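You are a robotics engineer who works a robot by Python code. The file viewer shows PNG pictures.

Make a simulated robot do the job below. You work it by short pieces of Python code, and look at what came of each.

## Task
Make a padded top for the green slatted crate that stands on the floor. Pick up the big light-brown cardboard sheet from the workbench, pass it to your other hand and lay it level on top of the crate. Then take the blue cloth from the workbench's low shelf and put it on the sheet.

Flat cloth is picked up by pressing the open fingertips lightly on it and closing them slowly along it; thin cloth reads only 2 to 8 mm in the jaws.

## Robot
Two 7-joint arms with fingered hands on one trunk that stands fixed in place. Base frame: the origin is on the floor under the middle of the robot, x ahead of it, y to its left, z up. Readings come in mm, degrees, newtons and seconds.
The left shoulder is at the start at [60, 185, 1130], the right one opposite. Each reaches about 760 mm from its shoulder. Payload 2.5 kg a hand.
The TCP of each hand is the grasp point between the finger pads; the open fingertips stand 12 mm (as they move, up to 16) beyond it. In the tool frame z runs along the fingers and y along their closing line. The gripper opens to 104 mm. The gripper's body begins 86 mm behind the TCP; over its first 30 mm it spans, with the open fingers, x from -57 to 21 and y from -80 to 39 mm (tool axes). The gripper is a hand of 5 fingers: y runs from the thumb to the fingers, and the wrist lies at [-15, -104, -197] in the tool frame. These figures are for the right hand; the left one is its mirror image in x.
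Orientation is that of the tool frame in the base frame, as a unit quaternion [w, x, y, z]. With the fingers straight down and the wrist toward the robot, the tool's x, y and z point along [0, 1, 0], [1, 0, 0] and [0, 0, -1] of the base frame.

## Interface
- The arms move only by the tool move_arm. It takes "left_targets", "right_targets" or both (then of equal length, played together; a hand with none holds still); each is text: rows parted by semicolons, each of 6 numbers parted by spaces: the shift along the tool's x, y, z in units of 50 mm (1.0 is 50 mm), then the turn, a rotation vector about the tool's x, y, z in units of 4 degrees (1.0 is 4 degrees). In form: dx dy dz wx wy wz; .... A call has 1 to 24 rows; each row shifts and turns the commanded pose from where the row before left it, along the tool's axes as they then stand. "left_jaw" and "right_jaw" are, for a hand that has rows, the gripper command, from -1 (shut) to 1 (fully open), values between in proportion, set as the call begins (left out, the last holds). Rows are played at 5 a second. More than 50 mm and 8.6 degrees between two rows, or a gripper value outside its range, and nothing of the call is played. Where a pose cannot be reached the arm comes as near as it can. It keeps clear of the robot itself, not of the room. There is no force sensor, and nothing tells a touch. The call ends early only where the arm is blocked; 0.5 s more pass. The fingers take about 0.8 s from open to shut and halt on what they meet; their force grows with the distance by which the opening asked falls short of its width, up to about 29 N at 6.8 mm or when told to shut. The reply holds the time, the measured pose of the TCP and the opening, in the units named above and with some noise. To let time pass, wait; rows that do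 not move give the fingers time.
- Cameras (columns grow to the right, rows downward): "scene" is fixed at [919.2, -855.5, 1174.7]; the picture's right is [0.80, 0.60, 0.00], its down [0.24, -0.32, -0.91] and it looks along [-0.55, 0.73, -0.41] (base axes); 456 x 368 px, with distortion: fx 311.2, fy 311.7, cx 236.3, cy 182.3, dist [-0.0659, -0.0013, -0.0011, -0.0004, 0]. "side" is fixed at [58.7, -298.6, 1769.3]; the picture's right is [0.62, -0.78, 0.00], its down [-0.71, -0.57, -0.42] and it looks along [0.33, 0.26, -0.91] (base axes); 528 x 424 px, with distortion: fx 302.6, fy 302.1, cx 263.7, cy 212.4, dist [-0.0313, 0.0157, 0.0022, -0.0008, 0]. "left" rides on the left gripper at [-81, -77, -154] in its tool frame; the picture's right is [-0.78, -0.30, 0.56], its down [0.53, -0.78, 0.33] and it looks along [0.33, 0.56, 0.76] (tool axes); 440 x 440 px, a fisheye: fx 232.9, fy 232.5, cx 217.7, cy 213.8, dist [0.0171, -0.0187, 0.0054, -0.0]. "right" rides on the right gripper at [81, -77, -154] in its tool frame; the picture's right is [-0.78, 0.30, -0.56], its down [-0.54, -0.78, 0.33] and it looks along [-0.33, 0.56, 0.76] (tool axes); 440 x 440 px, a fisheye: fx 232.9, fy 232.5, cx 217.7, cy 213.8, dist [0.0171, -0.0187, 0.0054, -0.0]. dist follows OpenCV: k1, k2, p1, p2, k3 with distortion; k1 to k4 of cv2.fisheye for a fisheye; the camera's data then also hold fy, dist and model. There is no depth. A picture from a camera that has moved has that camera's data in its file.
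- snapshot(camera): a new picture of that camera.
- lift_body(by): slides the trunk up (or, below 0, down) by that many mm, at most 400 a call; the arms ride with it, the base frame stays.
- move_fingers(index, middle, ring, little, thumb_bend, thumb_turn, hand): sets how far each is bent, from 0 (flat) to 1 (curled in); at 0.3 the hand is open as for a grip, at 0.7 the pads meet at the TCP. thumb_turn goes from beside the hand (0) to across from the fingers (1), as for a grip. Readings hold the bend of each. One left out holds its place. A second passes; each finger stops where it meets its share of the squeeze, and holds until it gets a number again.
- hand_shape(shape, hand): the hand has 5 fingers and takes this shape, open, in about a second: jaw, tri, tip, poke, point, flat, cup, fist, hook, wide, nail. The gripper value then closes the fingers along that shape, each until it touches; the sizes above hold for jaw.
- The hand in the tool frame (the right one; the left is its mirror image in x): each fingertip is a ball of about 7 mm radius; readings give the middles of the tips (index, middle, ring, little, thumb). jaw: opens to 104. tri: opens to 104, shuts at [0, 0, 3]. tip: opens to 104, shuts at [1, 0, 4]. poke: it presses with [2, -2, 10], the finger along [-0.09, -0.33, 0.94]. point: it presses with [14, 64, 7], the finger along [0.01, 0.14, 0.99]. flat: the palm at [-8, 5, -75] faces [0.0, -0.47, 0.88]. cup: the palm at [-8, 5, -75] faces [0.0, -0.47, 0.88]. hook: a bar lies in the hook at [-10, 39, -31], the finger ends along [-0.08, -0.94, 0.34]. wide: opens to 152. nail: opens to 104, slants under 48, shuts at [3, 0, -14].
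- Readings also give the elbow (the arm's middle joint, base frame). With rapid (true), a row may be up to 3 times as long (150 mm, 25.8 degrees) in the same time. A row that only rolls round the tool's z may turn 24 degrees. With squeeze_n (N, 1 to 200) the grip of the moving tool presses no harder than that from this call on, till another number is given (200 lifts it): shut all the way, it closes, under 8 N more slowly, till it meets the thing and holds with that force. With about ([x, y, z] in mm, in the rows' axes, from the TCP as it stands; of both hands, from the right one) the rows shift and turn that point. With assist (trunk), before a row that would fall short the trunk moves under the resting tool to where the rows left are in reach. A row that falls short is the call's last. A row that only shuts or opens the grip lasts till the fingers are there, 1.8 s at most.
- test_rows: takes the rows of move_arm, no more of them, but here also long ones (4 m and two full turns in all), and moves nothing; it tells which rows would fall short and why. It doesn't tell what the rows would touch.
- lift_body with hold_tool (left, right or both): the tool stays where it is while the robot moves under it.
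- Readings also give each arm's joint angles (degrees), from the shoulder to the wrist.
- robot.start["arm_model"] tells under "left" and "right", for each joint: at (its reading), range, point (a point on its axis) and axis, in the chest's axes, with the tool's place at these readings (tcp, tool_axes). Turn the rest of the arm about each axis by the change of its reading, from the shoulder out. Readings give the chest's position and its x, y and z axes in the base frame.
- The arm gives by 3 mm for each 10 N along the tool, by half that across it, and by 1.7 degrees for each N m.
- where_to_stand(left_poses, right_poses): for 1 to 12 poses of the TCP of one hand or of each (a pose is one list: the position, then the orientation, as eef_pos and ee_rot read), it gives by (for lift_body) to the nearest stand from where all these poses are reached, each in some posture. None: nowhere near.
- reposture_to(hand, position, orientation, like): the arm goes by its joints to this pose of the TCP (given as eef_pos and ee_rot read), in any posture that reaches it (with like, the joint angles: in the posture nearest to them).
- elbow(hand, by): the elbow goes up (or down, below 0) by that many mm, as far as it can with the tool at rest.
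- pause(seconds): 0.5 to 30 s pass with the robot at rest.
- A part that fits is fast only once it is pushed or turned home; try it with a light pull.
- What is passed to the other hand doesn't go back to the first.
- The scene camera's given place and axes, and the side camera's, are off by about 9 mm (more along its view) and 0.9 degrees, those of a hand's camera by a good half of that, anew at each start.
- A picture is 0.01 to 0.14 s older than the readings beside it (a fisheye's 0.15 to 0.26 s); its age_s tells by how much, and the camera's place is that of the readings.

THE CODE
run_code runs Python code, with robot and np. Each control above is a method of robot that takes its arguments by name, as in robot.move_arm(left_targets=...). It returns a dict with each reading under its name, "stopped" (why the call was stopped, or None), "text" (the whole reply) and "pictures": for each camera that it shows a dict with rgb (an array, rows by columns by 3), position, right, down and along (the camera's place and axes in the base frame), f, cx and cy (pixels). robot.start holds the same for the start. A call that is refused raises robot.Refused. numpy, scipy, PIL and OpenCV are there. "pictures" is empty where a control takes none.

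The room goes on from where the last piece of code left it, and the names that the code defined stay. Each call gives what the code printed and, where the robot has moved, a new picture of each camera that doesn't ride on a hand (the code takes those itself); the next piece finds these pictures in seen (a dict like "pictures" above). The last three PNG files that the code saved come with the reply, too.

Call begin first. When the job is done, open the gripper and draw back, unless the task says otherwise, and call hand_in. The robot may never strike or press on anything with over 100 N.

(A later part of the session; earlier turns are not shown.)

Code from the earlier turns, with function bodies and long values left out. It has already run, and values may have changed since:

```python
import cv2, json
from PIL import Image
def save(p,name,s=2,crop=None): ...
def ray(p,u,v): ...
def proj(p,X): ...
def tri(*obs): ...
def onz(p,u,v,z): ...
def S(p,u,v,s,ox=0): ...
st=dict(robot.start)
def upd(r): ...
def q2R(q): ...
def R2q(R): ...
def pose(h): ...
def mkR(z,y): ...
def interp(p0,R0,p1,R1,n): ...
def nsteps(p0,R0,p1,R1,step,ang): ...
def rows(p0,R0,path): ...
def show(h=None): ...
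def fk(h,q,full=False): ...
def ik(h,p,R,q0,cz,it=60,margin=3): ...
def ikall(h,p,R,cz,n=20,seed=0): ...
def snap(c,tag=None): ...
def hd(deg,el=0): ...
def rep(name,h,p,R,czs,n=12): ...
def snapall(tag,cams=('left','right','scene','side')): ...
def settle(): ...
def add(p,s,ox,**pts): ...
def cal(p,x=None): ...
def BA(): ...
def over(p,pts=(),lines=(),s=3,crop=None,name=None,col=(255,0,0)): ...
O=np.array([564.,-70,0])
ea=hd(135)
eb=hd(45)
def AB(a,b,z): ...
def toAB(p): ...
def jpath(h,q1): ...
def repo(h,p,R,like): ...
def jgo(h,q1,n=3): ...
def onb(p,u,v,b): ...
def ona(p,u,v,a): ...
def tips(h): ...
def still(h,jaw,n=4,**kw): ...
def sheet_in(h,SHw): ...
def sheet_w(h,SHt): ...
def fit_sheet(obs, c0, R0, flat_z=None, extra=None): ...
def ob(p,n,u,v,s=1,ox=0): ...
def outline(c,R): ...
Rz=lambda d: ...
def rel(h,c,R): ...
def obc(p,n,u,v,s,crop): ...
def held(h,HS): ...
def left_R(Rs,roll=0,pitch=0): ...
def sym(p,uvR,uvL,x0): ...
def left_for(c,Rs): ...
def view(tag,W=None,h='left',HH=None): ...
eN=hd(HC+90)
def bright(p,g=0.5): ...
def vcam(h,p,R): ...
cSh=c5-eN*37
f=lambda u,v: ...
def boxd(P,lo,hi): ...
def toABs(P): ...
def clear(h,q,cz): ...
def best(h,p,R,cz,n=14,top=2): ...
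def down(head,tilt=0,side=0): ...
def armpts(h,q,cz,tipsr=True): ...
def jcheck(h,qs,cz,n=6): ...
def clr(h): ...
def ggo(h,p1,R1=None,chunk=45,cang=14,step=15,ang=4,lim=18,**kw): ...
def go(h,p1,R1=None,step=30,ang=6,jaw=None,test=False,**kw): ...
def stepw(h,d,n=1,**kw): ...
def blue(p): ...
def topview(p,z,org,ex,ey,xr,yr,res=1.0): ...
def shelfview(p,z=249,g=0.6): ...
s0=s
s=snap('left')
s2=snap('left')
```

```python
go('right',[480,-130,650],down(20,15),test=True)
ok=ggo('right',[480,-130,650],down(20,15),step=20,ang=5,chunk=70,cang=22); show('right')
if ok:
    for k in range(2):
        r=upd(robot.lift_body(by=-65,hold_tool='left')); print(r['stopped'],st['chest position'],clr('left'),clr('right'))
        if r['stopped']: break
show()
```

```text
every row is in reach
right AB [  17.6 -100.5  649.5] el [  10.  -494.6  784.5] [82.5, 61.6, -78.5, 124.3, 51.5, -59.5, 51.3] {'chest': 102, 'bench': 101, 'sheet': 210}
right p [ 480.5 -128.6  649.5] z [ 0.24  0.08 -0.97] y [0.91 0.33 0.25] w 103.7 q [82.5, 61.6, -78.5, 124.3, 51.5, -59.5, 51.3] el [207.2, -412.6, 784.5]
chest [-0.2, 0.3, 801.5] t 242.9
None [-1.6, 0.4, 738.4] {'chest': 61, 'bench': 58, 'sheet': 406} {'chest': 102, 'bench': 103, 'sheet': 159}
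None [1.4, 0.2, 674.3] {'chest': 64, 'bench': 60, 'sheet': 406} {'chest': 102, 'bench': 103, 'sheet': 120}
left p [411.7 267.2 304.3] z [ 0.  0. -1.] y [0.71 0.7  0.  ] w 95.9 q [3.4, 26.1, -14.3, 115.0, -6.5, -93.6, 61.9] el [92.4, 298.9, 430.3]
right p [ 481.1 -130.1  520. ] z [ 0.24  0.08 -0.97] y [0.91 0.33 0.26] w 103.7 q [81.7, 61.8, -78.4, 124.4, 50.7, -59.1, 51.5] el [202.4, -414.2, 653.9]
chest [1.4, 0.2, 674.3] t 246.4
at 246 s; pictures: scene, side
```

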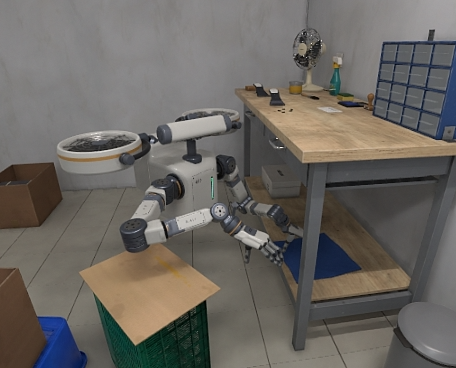

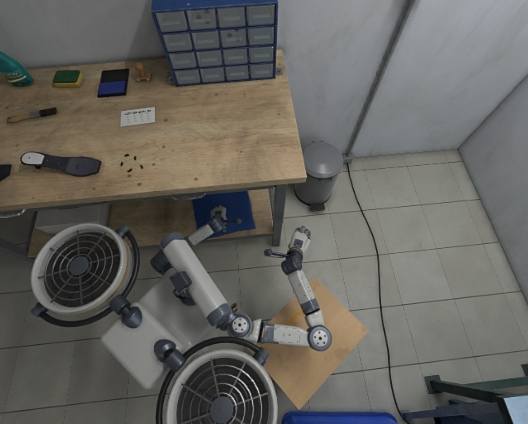

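```python
ggo('left',AB(352,152,272),down(52,1),step=8); settle()
def touch(h,zc,press=1.5):
    p,R=pose(h); go(h,[p[0],p[1],zc+4],R,step=4); settle()
    z=pose(h)[0][2]; stepw(h,[0,0,zc-press-z],3); settle()
    print('touch',toAB(pose(h)[0]),st[h+'_width'],tips(h)[:,2].round(1))
touch('left',260,1.8)
def slide(h,d,yaw=0,n=8):
    p,R=pose(h); R1=Rz(yaw)@R
    rs=rows(p,R,interp(p,R,p+np.array(d),R1,n)); r=upd(robot.move_arm(**{h+'_targets':'; '.join(rs)}))
    if r['stopped']: print('STOPPED',r['stopped'])
    print(toAB(pose(h)[0]),st[h+'_width'])
s0=snap('left')
slide('left',-ea*34-eb*6,3); slide('left',-ea*34-eb*6,3); settle()
s=snap('left')
def shelfview(p,z=249,g=0.6,xr=(-600,-50),yr=(-40,480)):
    im,xs,ys=topview(bright(p,g),z,O,-ea,eb,xr,yr,0.8); im=im.copy()
    for a in range(-xr[1],-xr[0],50):
        u=int((-a-xr[0])/.8); cv2.line(im,(u,0),(u,im.shape[0]),(200,200,0) if a%100==0 else (120,120,60),1); cv2.putText(im,str(a),(u+2,12),0,.4,(255,255,255),1)
    for b in range(0,yr[1],50):
        v=int((yr[1]-b)/.8); cv2.line(im,(0,v),(im.shape[1],v),(200,200,0) if b%100==0 else (120,120,60),1); cv2.putText(im,str(b),(2,v-2),0,.4,(255,255,255),1)
    return im
Image.fromarray(np.hstack([shelfview(s0),shelfview(s)])).save('a.png')
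```

```text
left AB [352.6 152.6 270.7] el [585.4 -76.2 425.2] [4.1, 23.5, -14.0, 105.3, -11.2, -88.4, 67.6] {'chest': 61, 'bench': 27, 'sheet': 415}
touch [350.9 152.1 258.9] 95.9 [257.3 256.2 259.5 278.3 255.8]
[319.8 146.5 257.8] 93.2
[284.3 139.5 258.6] 92.4
at 258 s; pictures: scene, side, a.png
```

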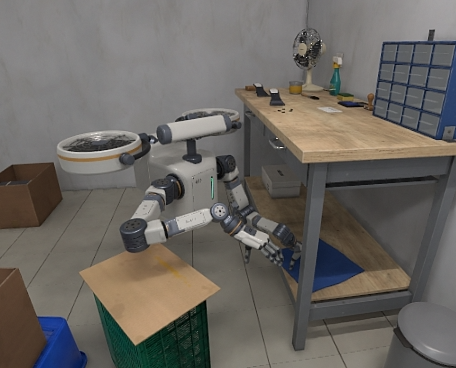

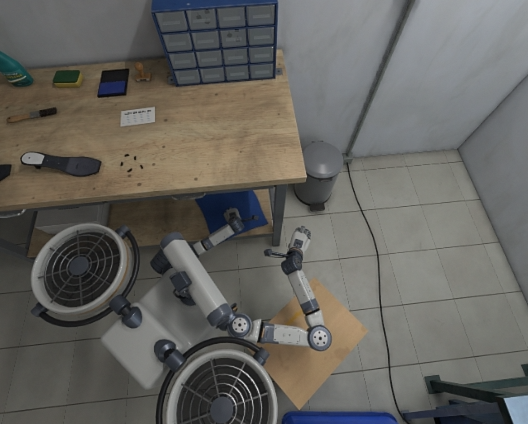

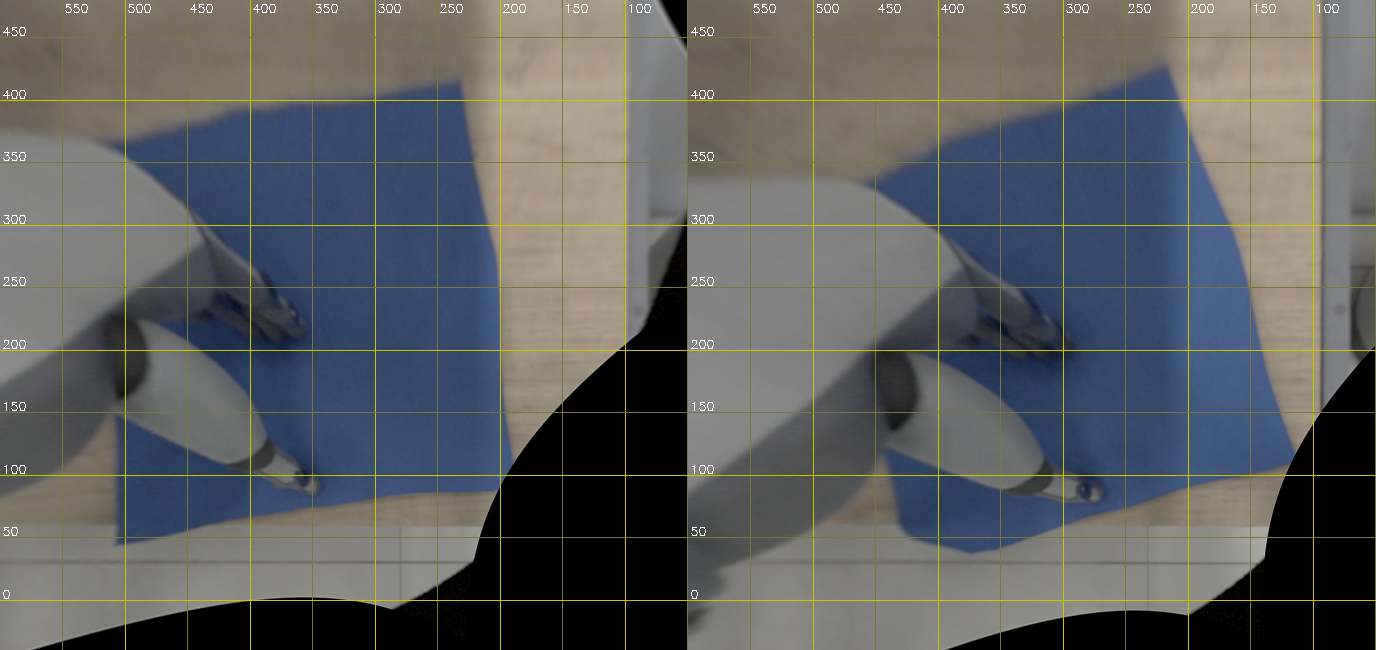

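```python
stepw('left',[0,0,55],6)
ok=ggo('left',AB(560,150,320),down(45,15),step=20,chunk=70); show('left')
print(st['trunk travel left (down, up)'])
r=upd(robot.lift_body(by=-40,hold_tool='left')); print(r['stopped'],st['chest position'],clr('left'),clr('right'))
ok=ggo('right',AB(230,-20,420),down(55,10),step=20,ang=5,chunk=60,cang=15); show('right')
for a_,b_ in ((288,135),(280,125),(260,125)):
    go('right',AB(a_,b_,258+st['chest position'][2]-612),down(63,1),test=True)
```

```text
left AB [558.9 151.3 319.9] el [ 765.9 -169.4  528.8] [-52.2, 35.9, 25.2, 129.8, -6.1, -56.5, 69.4] {'chest': 79, 'bench': 72, 'sheet': 439}
left p [275.8 432.2 319.9] z [ 0.18  0.18 -0.97] y [0.68 0.69 0.26] w 96.0 q [-52.2, 35.9, 25.2, 129.8, -6.1, -56.5, 69.4] el [-97.3, 351.8, 528.8]
chest [-0.7, -0.1, 674.4] t 266.7
[-68.0, 872.0]
None [0.9, 1.3, 633.9] {'chest': 83, 'bench': 71, 'sheet': 433} {'chest': 102, 'bench': 103, 'sheet': 95}
right AB [230.5 -21.1 421.1] el [  25.5 -350.1  581.4] [76.3, 29.6, -84.9, 120.0, 49.2, -56.8, 42.4] {'chest': 79, 'bench': 89, 'sheet': 60}
right p [386.1  78.1 421.1] z [ 0.1   0.14 -0.99] y [0.57 0.81 0.17] w 103.7 q [76.3, 29.6, -84.9, 120.0, 49.2, -56.8, 42.4] el [298.4, -299.5, 581.4]
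chest [-0.3, -0.5, 637.4] t 272.6
every row is in reach
every row is in reach
every row is in reach
at 273 s; pictures: scene, side
```

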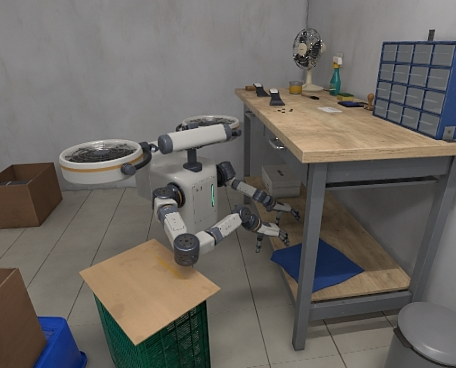

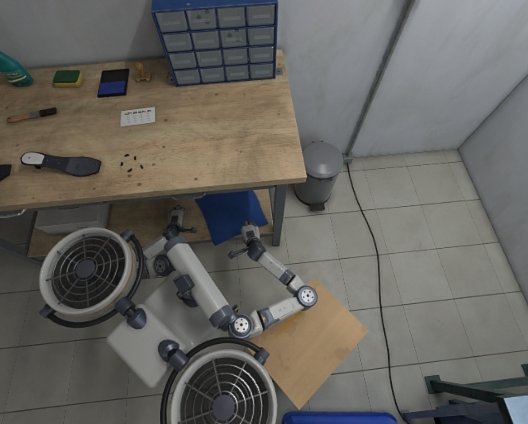

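```python
go('right',AB(288,135,257),down(63,1),test=True)
ok=ggo('right',AB(275,90,370),down(60,5),step=15,chunk=35,lim=30)
if ok: ok=ggo('right',AB(288,135,300),down(63,1),step=12,chunk=30,lim=30)
settle(); show('right')
v30=snapall('v30')
Image.fromarray(np.hstack([shelfview(v30['left']),shelfview(v30['right'])])).save('a.png')
Image.fromarray(np.hstack([over(bright(v30[h],.7),s=2) for h in('left','right')])).save('b.png')
print([toAB(t) for t in tips('right')])
```

```text
every row is in reach
right AB [273.1  89.9 370.2] el [  93.4 -245.6  568.2] [75.9, 2.9, -88.9, 83.0, 58.5, -49.8, 27.0] {'chest': 50, 'bench': 115, 'sheet': 79}
right AB [287.9 136.7 300.2] el [ 163.5 -207.2  542.4] [69.1, -14.1, -89.7, 50.2, 69.0, -43.4, 3.5] {'chest': 27, 'bench': 58, 'sheet': 105}
right p [457.2 230.1 300.1] z [ 0.01  0.02 -1.  ] y [0.45 0.89 0.02] w 103.7 q [69.1, -14.0, -89.8, 50.3, 68.8, -43.3, 3.7] el [301.9, -100.9, 542.4]
chest [0.0, -0.2, 633.2] t 282.7
[array([311.7, 190.8, 297.7]), array([295.8, 196.3, 297.3]), array([279.7, 201.2, 299.5]), array([264.8, 204.1, 318.8]), array([269.1,  79.6, 297.9])]
at 283 s; pictures: scene, side, a.png, b.png
```

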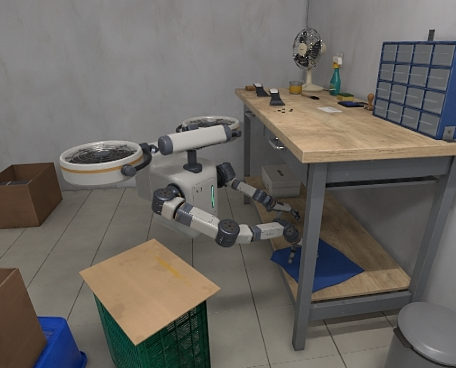

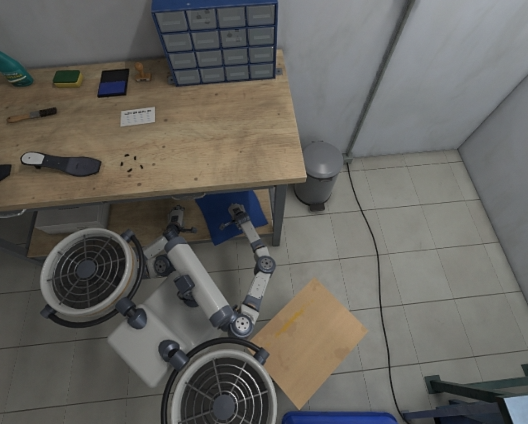

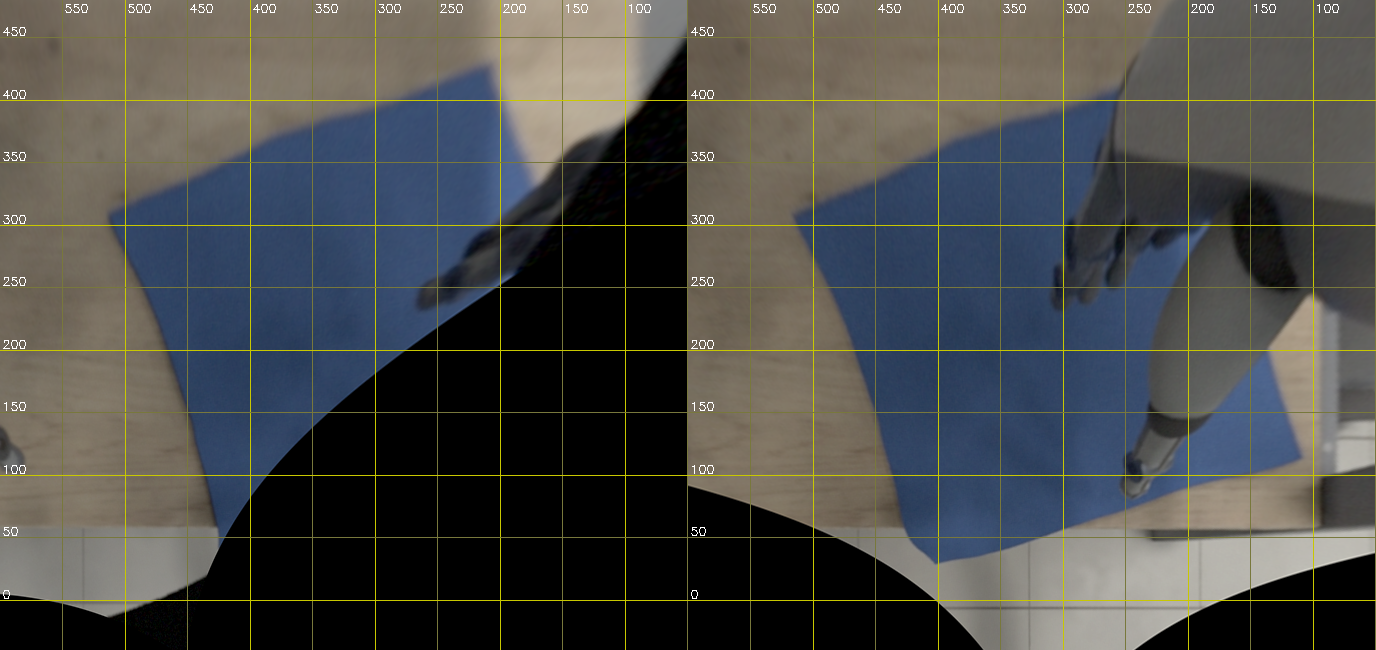

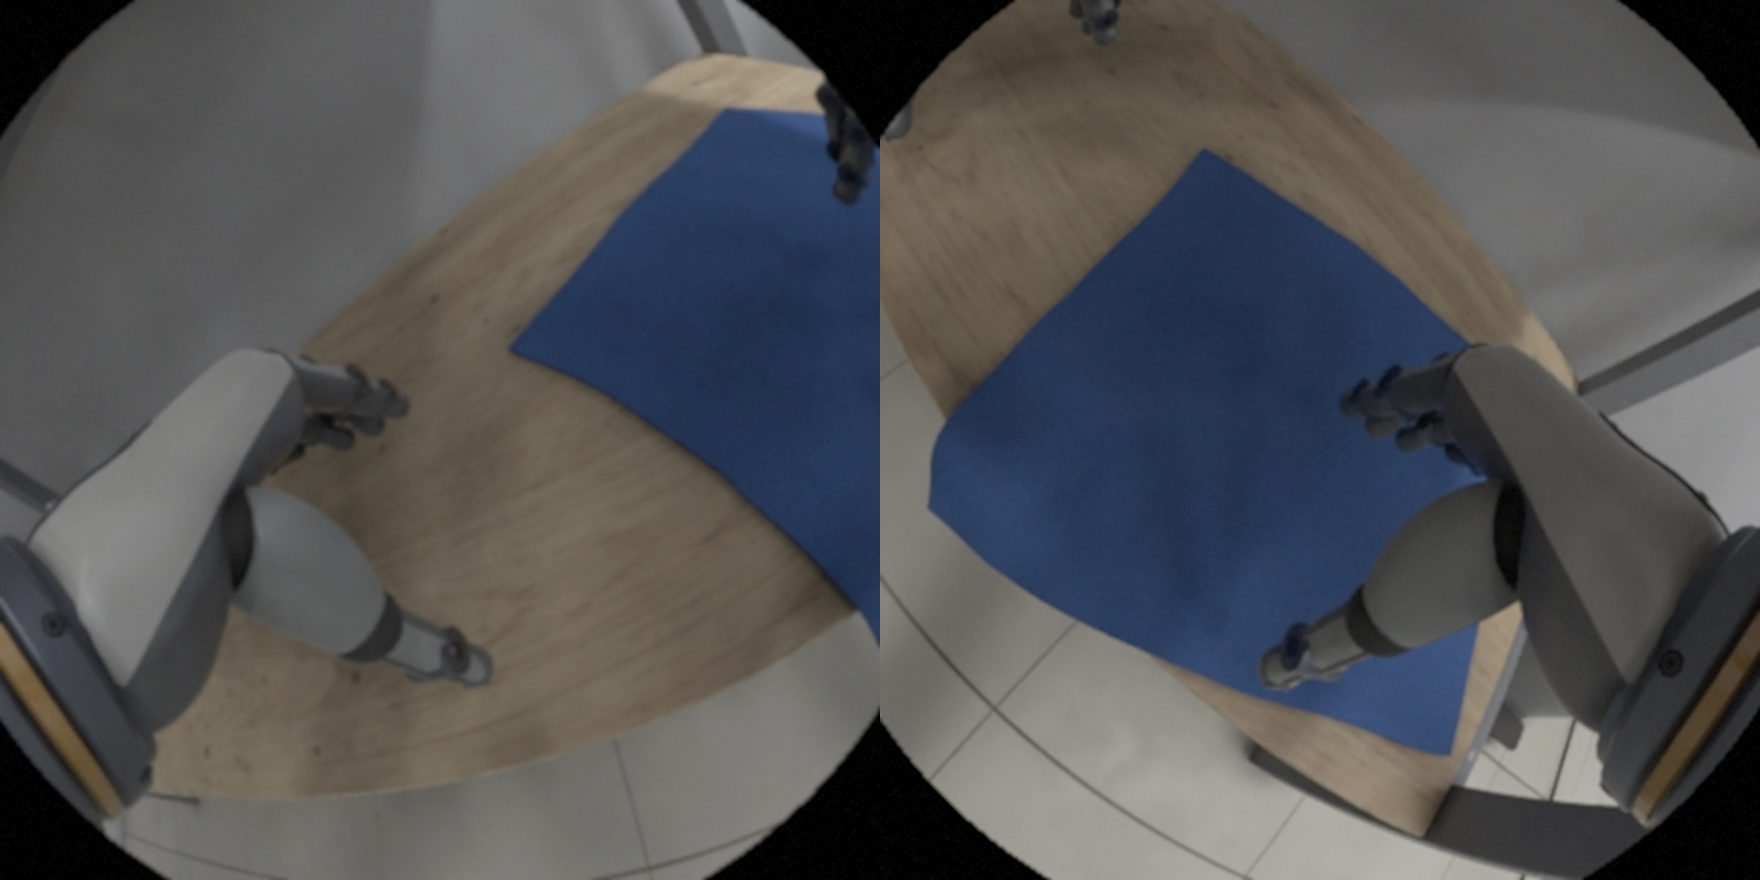

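```python
upd(robot.lift_body(by=-18))
go('right',AB(287,138,268),down(64,0.5),step=5); settle(); print(clr('right'),st['right_joint angles'])
touch('right',259.5,1.5)
ims=[]
for j in (0.75,0.5,0.25,0,-0.25,-0.5,-0.75,-1):
    still('right',j,2,squeeze_n=200); print(j,st['right_width'],toAB(pose('right')[0]))
    if j in (0.5,-0.25): ims.append(over(bright(snap('right'),.7),s=1.5))
still('right',-1,5); print(st['right_width'],st['right_fingertips'])
ims.append(over(bright(snap('right'),.7),s=1.5)); Image.fromarray(np.hstack(ims)).save('a.png')
save(bright(snap('left'),.7),'b.png',2)
```

```text
{'chest': 24, 'bench': 26, 'sheet': 92} [68.1, -16.0, -91.3, 45.8, 71.0, -41.2, 0.2]
touch [288.1 138.7 259.2] 103.6 [256.8 256.6 258.8 278.3 256.6]
0.75 84.6 [288.6 139.5 262.2]
0.5 61.9 [286.9 138.9 260.6]
0.25 64.7 [287.1 138.7 260.5]
0 31.9 [286.9 137.3 257.6]
-0.25 34.3 [286.  138.9 259.4]
-0.5 18.7 [287.  139.9 258.5]
-0.75 11.2 [287.  139.9 258.6]
-1 5.0 [286.2 139.4 260.2]
3.7 [[7.2, 9.6, 3.8], [-10.8, 8.8, 2.2], [-27.5, 3.3, 1.3], [-42.0, 5.9, -12.2], [0.5, -8.4, 2.9]]
at 302 s; pictures: scene, side, a.png, b.png
```

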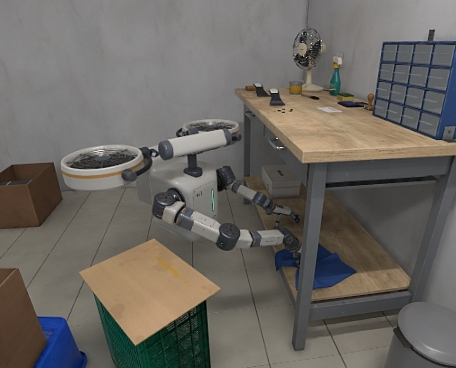

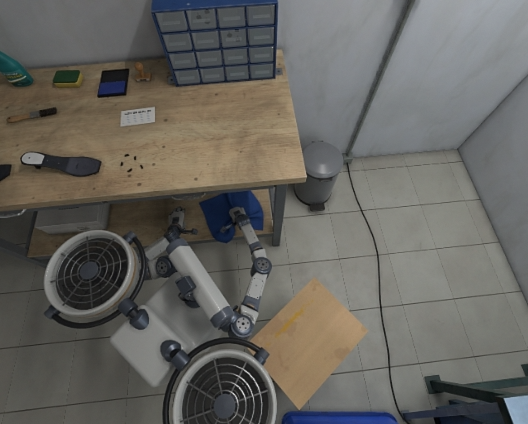

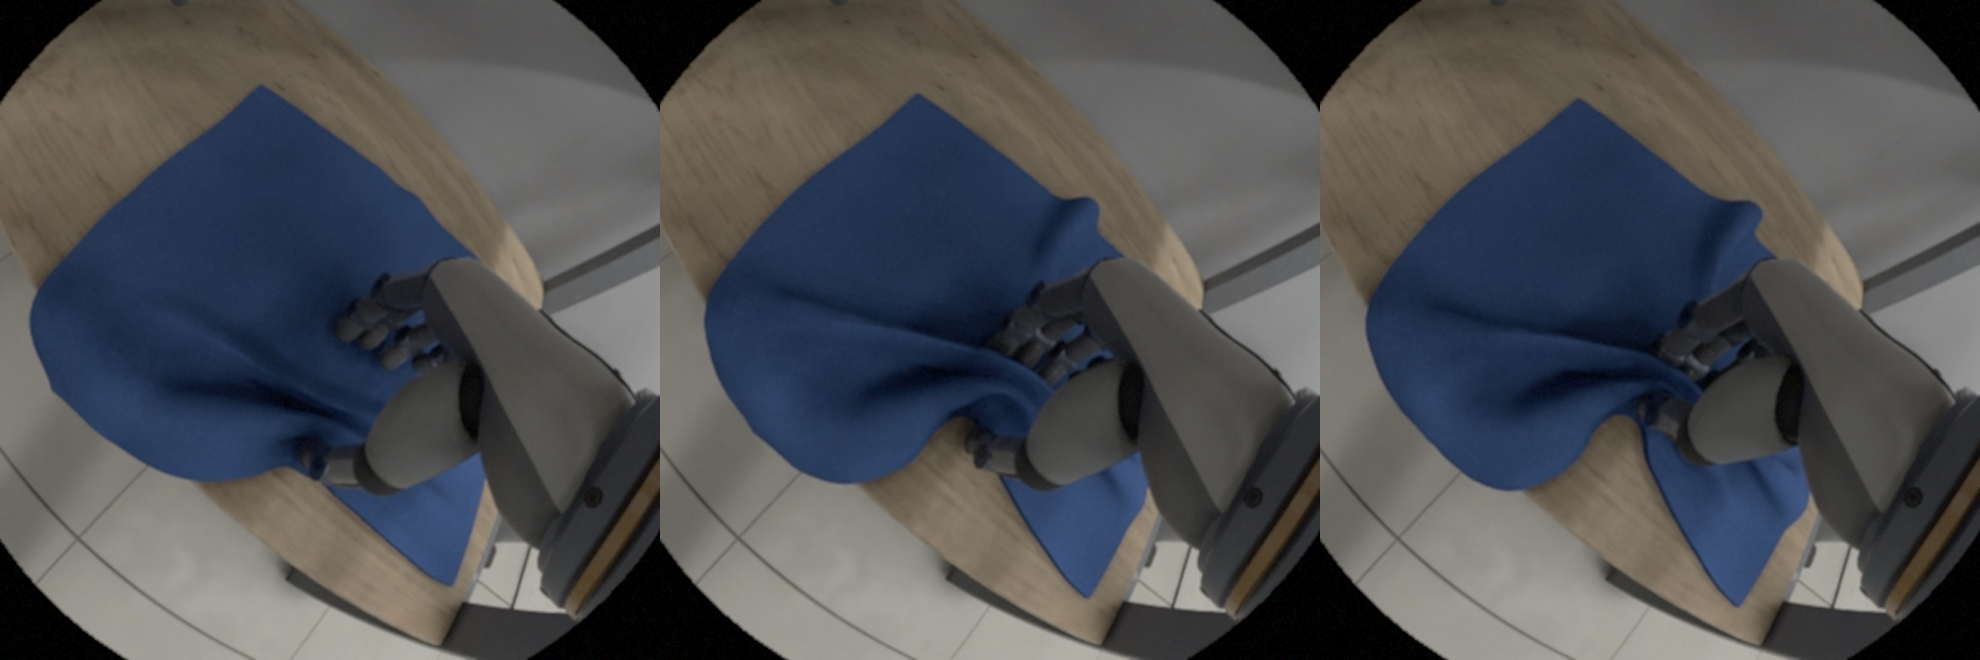

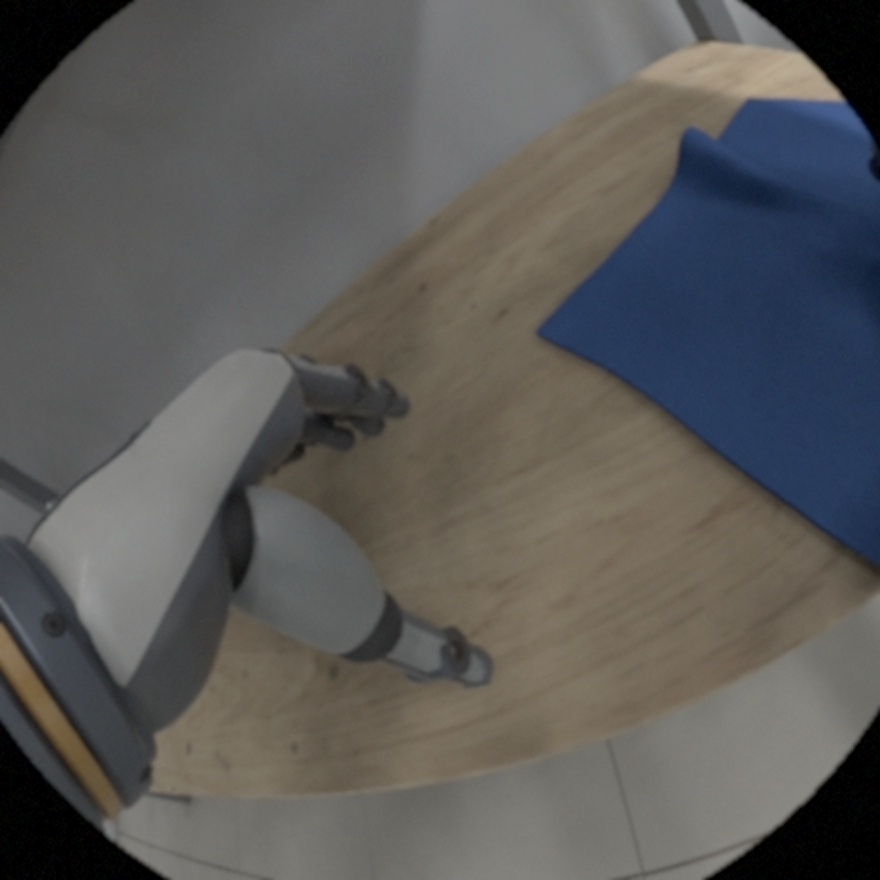

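```python
stepw('right',[0,0,30],8); print(st['right_width'])
ok=ggo('right',AB(285,135,380),down(64,0.5),step=8,chunk=45,lim=25); settle(); print(st['right_width'],st['right_fingertips'])
def view2(tag,g=.7):
    v=snapall(tag)
    Image.fromarray(np.hstack([over(bright(v[h],g),s=2) for h in('left','right')])).save('a.png')
    a=over(v['scene'],s=3,crop=(60,68,400,368)); b=over(v['side'],s=3,crop=(130,124,400,424))
    Image.fromarray(np.hstack([a,b])).save('b.png'); return v
v31=view2('v31')
```

```text
3.3
right AB [286.3 134.7 377.7] el [ 144.1 -204.1  574.7] [80.8, -11.1, -85.2, 59.6, 74.3, -53.7, 7.5] {'chest': 34, 'bench': 102, 'sheet': 103}
2.1 [[5.1, 10.3, 4.1], [-11.9, 9.4, 4.0], [-28.0, 3.4, 1.8], [-42.3, 4.1, -11.8], [-0.1, -7.8, 2.2]]
at 311 s; pictures: scene, side, a.png, b.png
```

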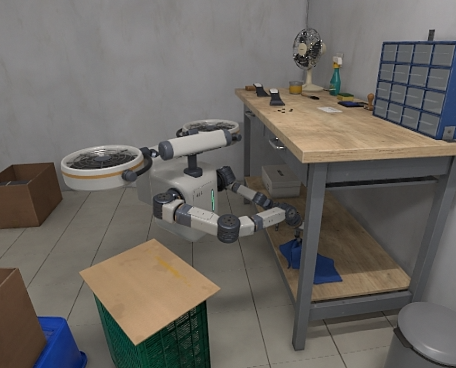

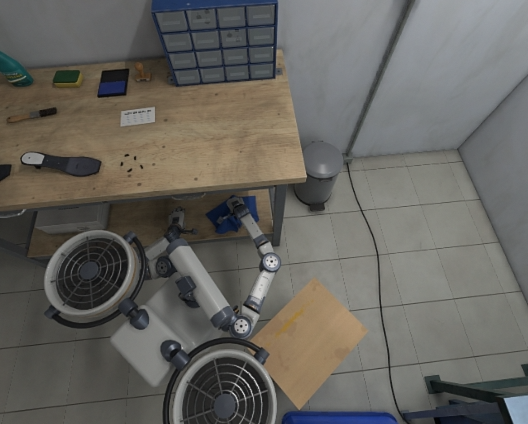

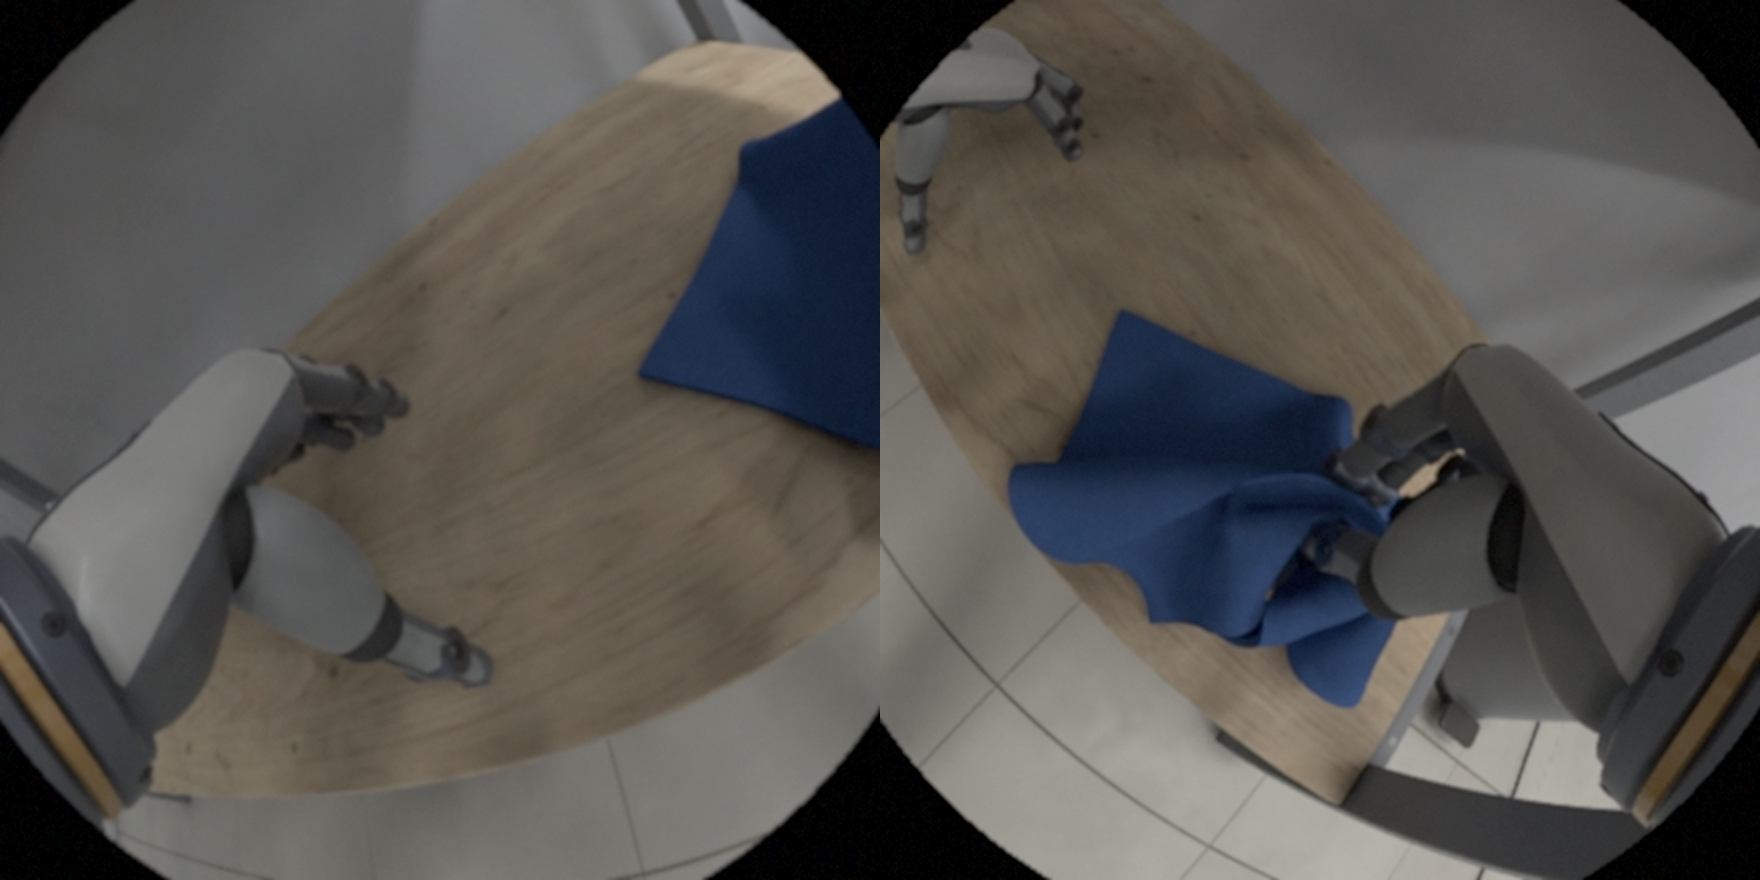

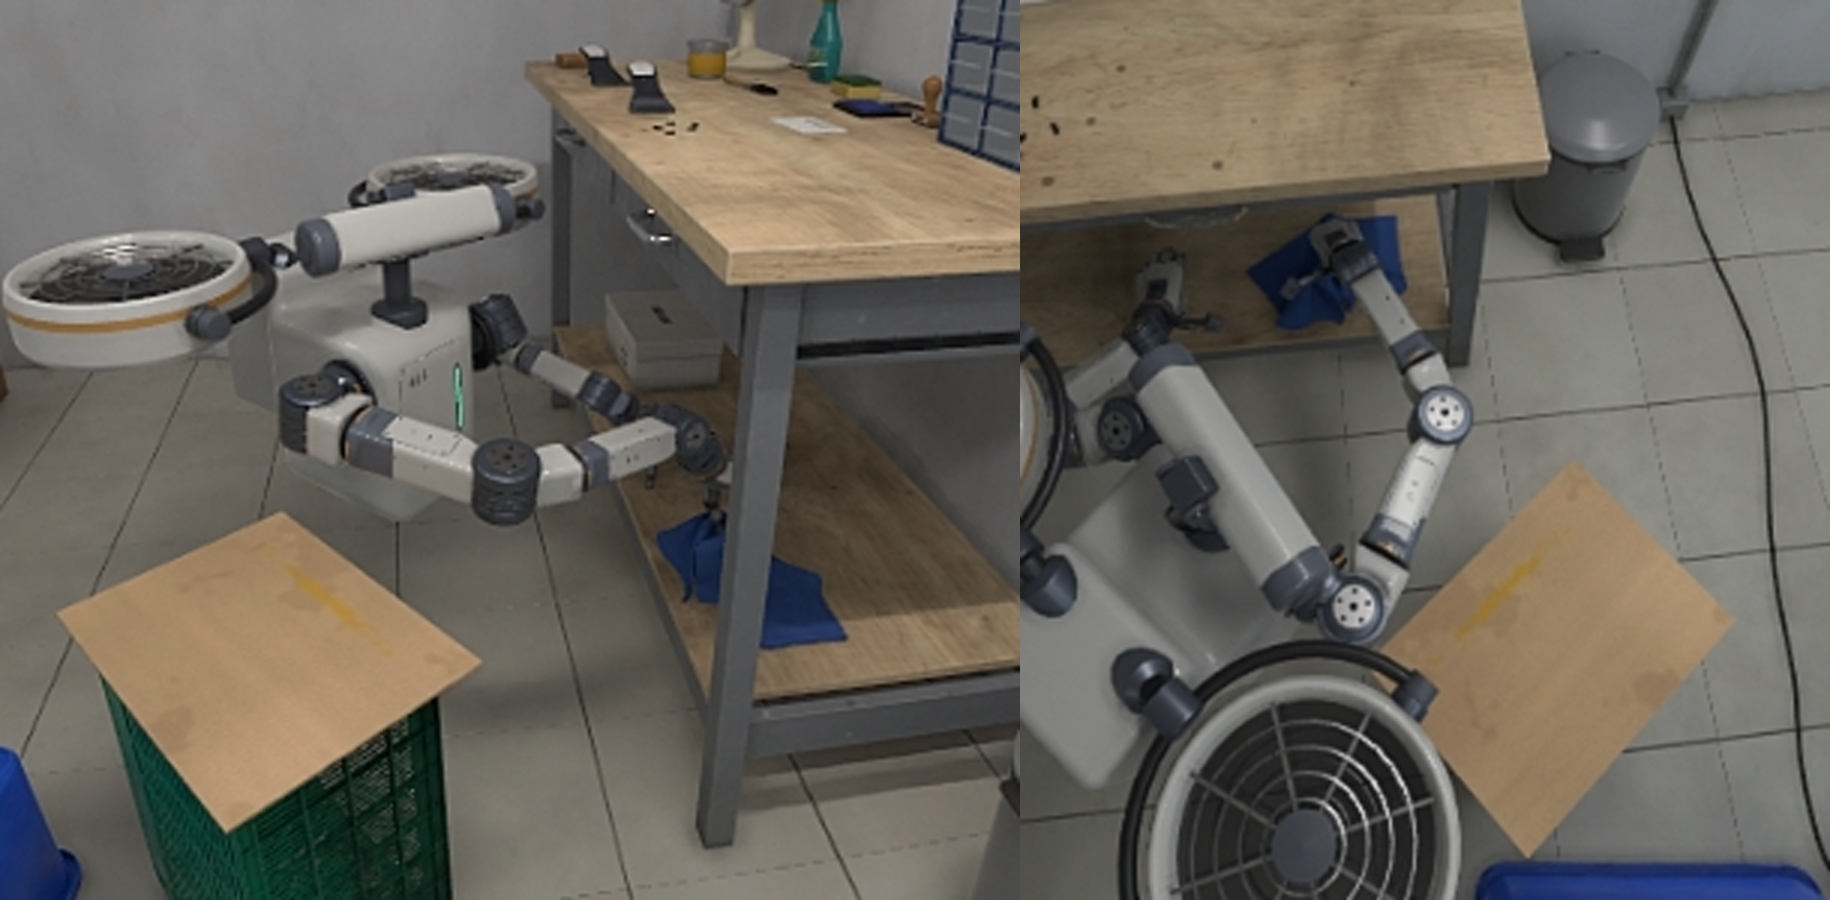

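```python
ok=ggo('right',AB(265,40,430),down(60,3),step=10,chunk=45,lim=30); print(st['right_width'])
if ok:
    r=upd(robot.lift_body(by=50)); r=upd(robot.lift_body(by=50)); print(st['chest position'],clr('left'),clr('right'),st['right_width'])
    ok=ggo('left',AB(540,50,310),down(45,10),step=15,chunk=60,lim=30)
settle(); v32=view2('v32'); show()
```

```text
right AB [266.2  41.  429.9] el [  62.4 -271.5  595. ] [86.0, 11.3, -84.1, 98.9, 66.9, -60.1, 31.7] {'chest': 61, 'bench': 113, 'sheet': 83}
2.0
[-0.2, -0.0, 714.8] {'chest': 83, 'bench': 121, 'sheet': 460} {'chest': 61, 'bench': 51, 'sheet': 181} 2.0
left AB [539.1  49.9 309.8] el [ 741.8 -253.4  558.6] [-55.9, 18.4, 11.4, 133.0, -24.2, -52.8, 69.3] {'chest': 56, 'bench': 72, 'sheet': 432}
left p [218.2 346.7 310.1] z [ 0.12  0.12 -0.98] y [0.7  0.7  0.18] w 96.0 q [-55.9, 18.5, 11.4, 133.0, -24.0, -52.8, 69.3] el [-139.7, 275.3, 558.6]
right p [404.7 146.8 528.6] z [ 0.03  0.05 -1.  ] y [0.5  0.87 0.06] w 2.0 q [85.7, 11.3, -84.5, 98.8, 66.7, -59.7, 31.7] el [327.6, -219.2, 700.6]
chest [-0.7, -0.6, 715.5] t 323.6
at 324 s; pictures: scene, side, a.png, b.png
```

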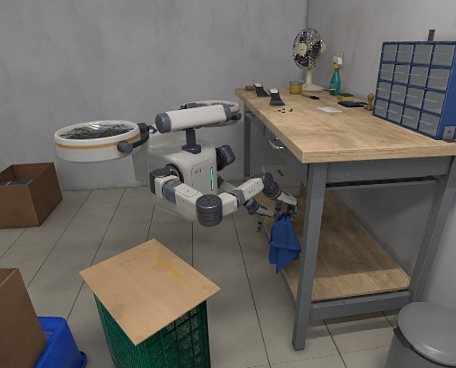

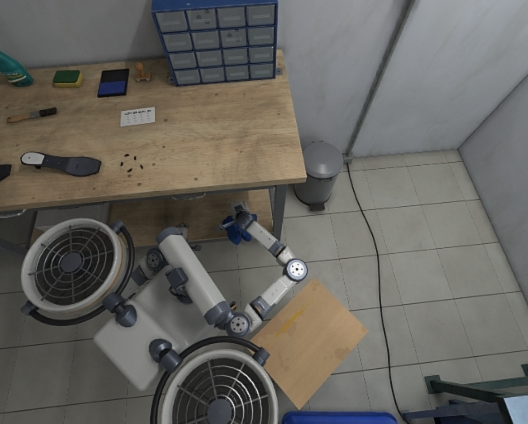

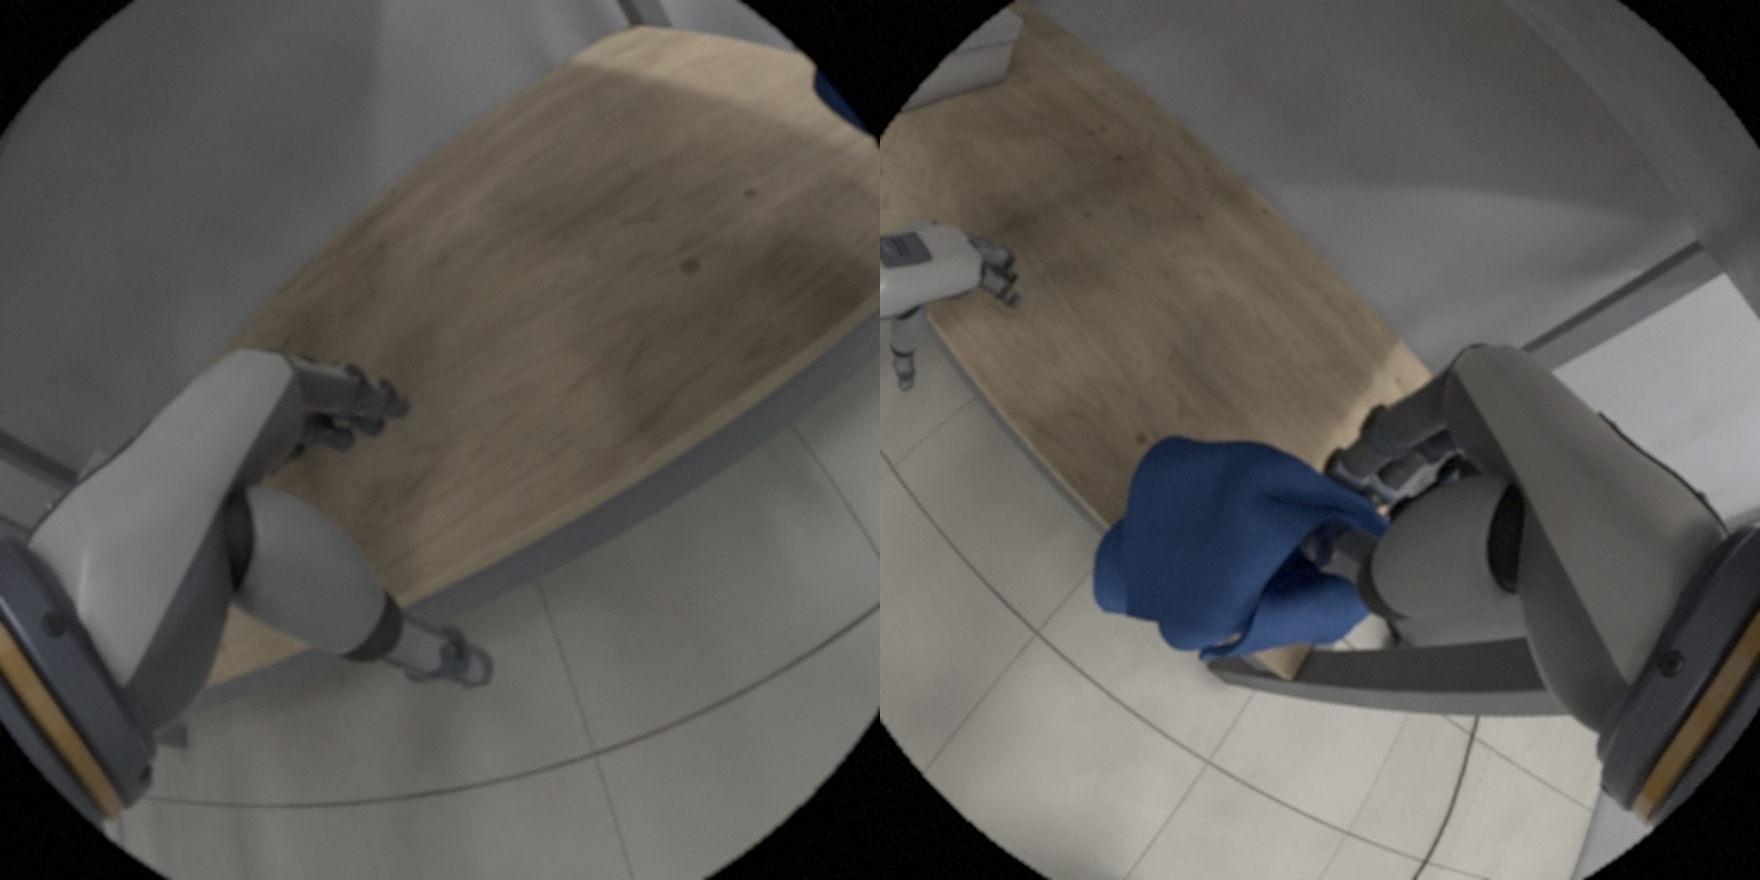

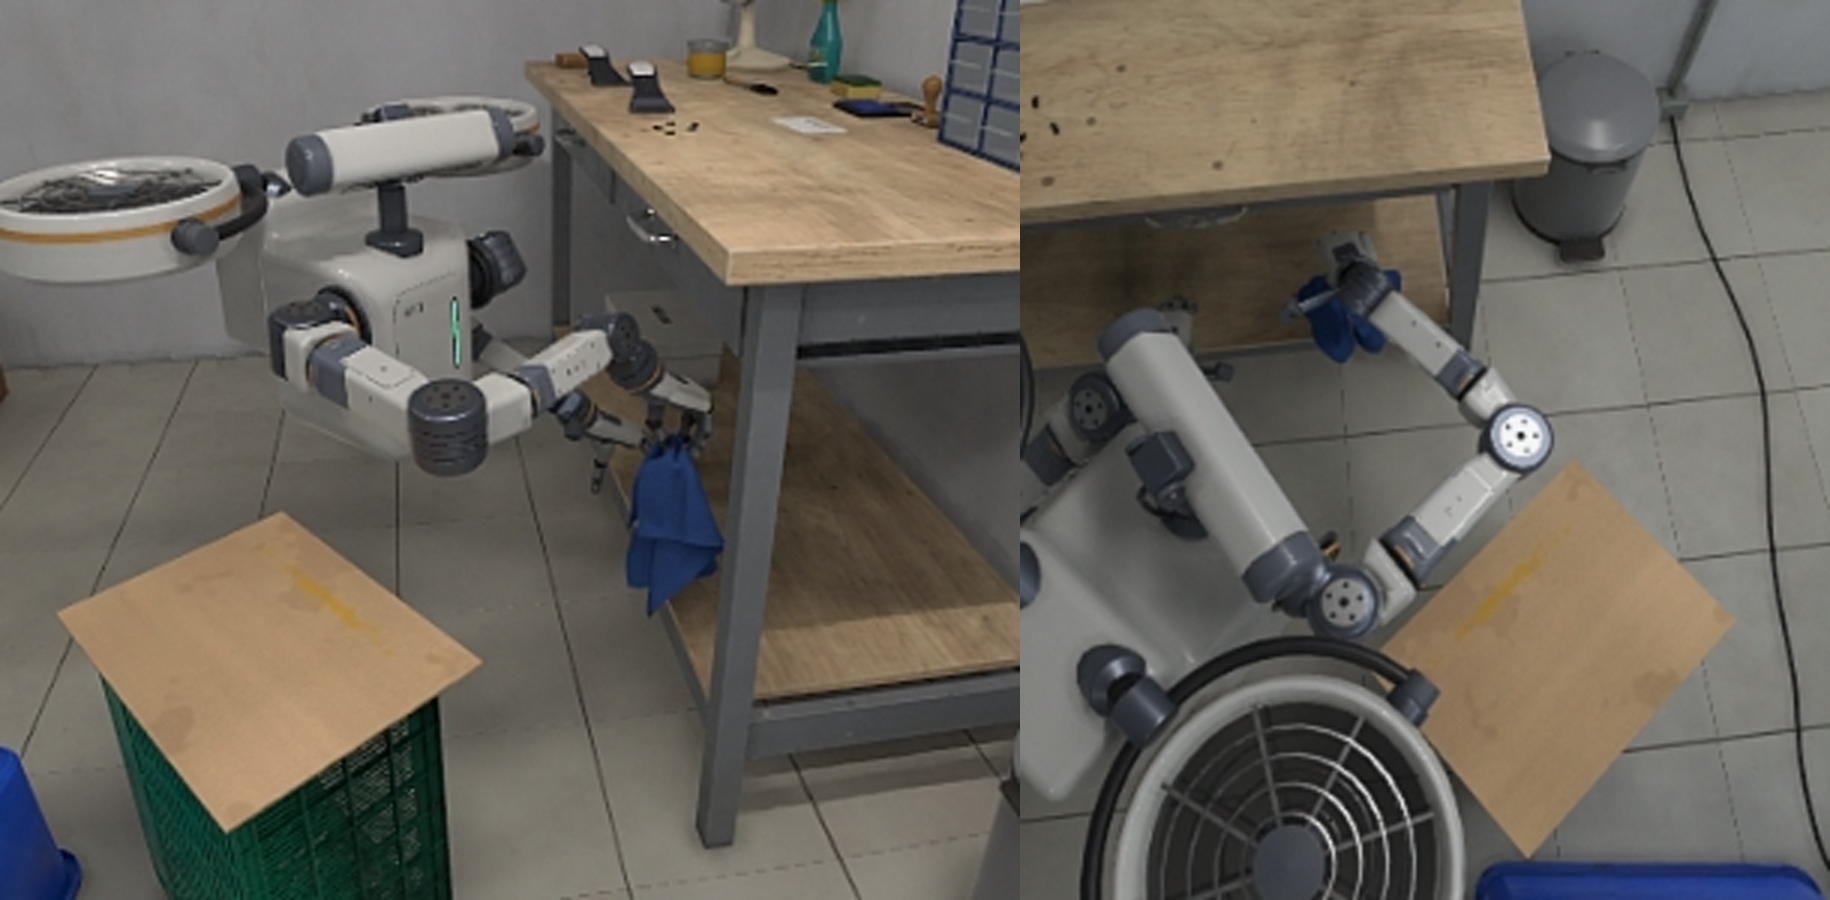

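```python
ok=ggo('right',[440,-110,540],down(10,8),step=12,ang=3,chunk=60,lim=30); print(st['right_width'])
if ok:
    r=upd(robot.lift_body(by=90)); print(st['chest position'],clr('left'),clr('right'),st['right_width'])
    ok=ggo('left',AB(520,-110,310),down(35,5),step=15,chunk=50,lim=30)
def liftcheck(dz):
    cz=st['chest position'][2]
    for h in('left','right'):
        cs=[clear(h,st[h+'_joint angles'],cz+d) for d in np.linspace(0,dz,12)]
        print(h,{k:min(c[k] for c in cs) for k in cs[0]})
liftcheck(300); show()
```

```text
right AB [  59.8 -116.   540.7] el [   6.4 -463.9  700.4] [85.5, 54.7, -83.0, 130.9, 48.4, -76.5, 69.5] {'chest': 98, 'bench': 109, 'sheet': 154}
0.0
[-0.1, 0.3, 804.1] {'chest': 57, 'bench': 158, 'sheet': 444} {'chest': 98, 'bench': 109, 'sheet': 213} 0.0
left AB [ 519.9 -109.2  311.5] el [ 738.4 -295.4  670.1] [-63.9, 13.7, -14.2, 117.1, -64.9, -43.2, 97.9] {'chest': 47, 'bench': 130, 'sheet': 310}
left {'chest': 47, 'bench': 98, 'sheet': 310}
right {'chest': 98, 'bench': 54, 'sheet': 213}
left p [119.1 220.4 311.5] z [ 0.07  0.05 -1.  ] y [0.82 0.57 0.09] w 96.0 q [-63.9, 13.7, -14.2, 117.1, -64.9, -43.2, 97.9] el [-167.0, 243.3, 670.1]
right p [ 439.9 -109.5  630.5] z [ 0.14  0.02 -0.99] y [0.97 0.17 0.14] w 0.0 q [84.6, 54.7, -82.3, 131.0, 48.0, -76.8, 69.3] el [231.5, -392.8, 789.6]
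chest [0.6, 0.5, 804.5] t 339.8
at 340 s; pictures: scene, side
```

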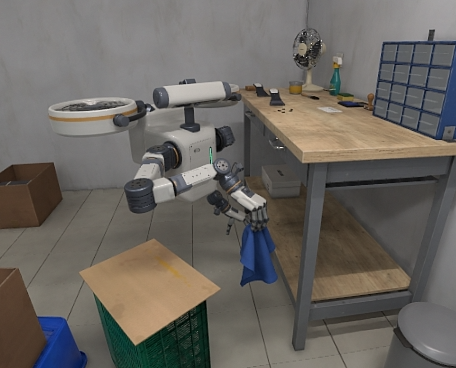

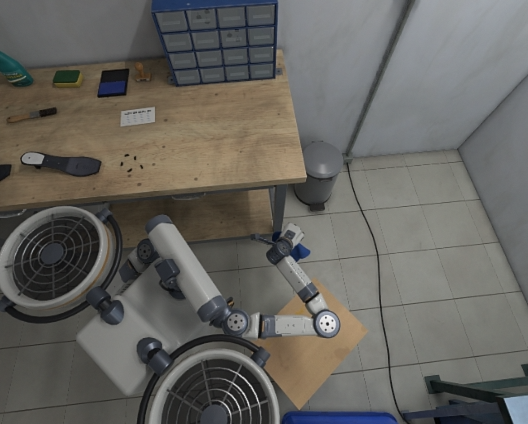

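```python
print(st['right_fingertips'],st['right_bend'])
s=snap('right'); sc2=seen['scene']; sc2=dict(sc2); sc2['cam']='scene'
a=over(bright(v32['right'],.6),s=4,crop=(90,190,310,360)); b=over(bright(s,.6),s=4,crop=(90,190,310,360))
Image.fromarray(np.hstack([a,b])).save('a.png')
over(bright(sc2,.7),s=8,crop=(210,170,310,300),name='b.png');
```

```text
[[7.3, 8.0, 3.3], [-10.4, 10.7, 5.8], [-27.4, 2.5, 1.5], [-42.0, 1.7, -11.4], [-2.7, -7.6, 2.1]] [0.69, 0.67, 0.71, 0.72, 0.69, 1.0]
at 342 s; pictures: a.png, b.png
```

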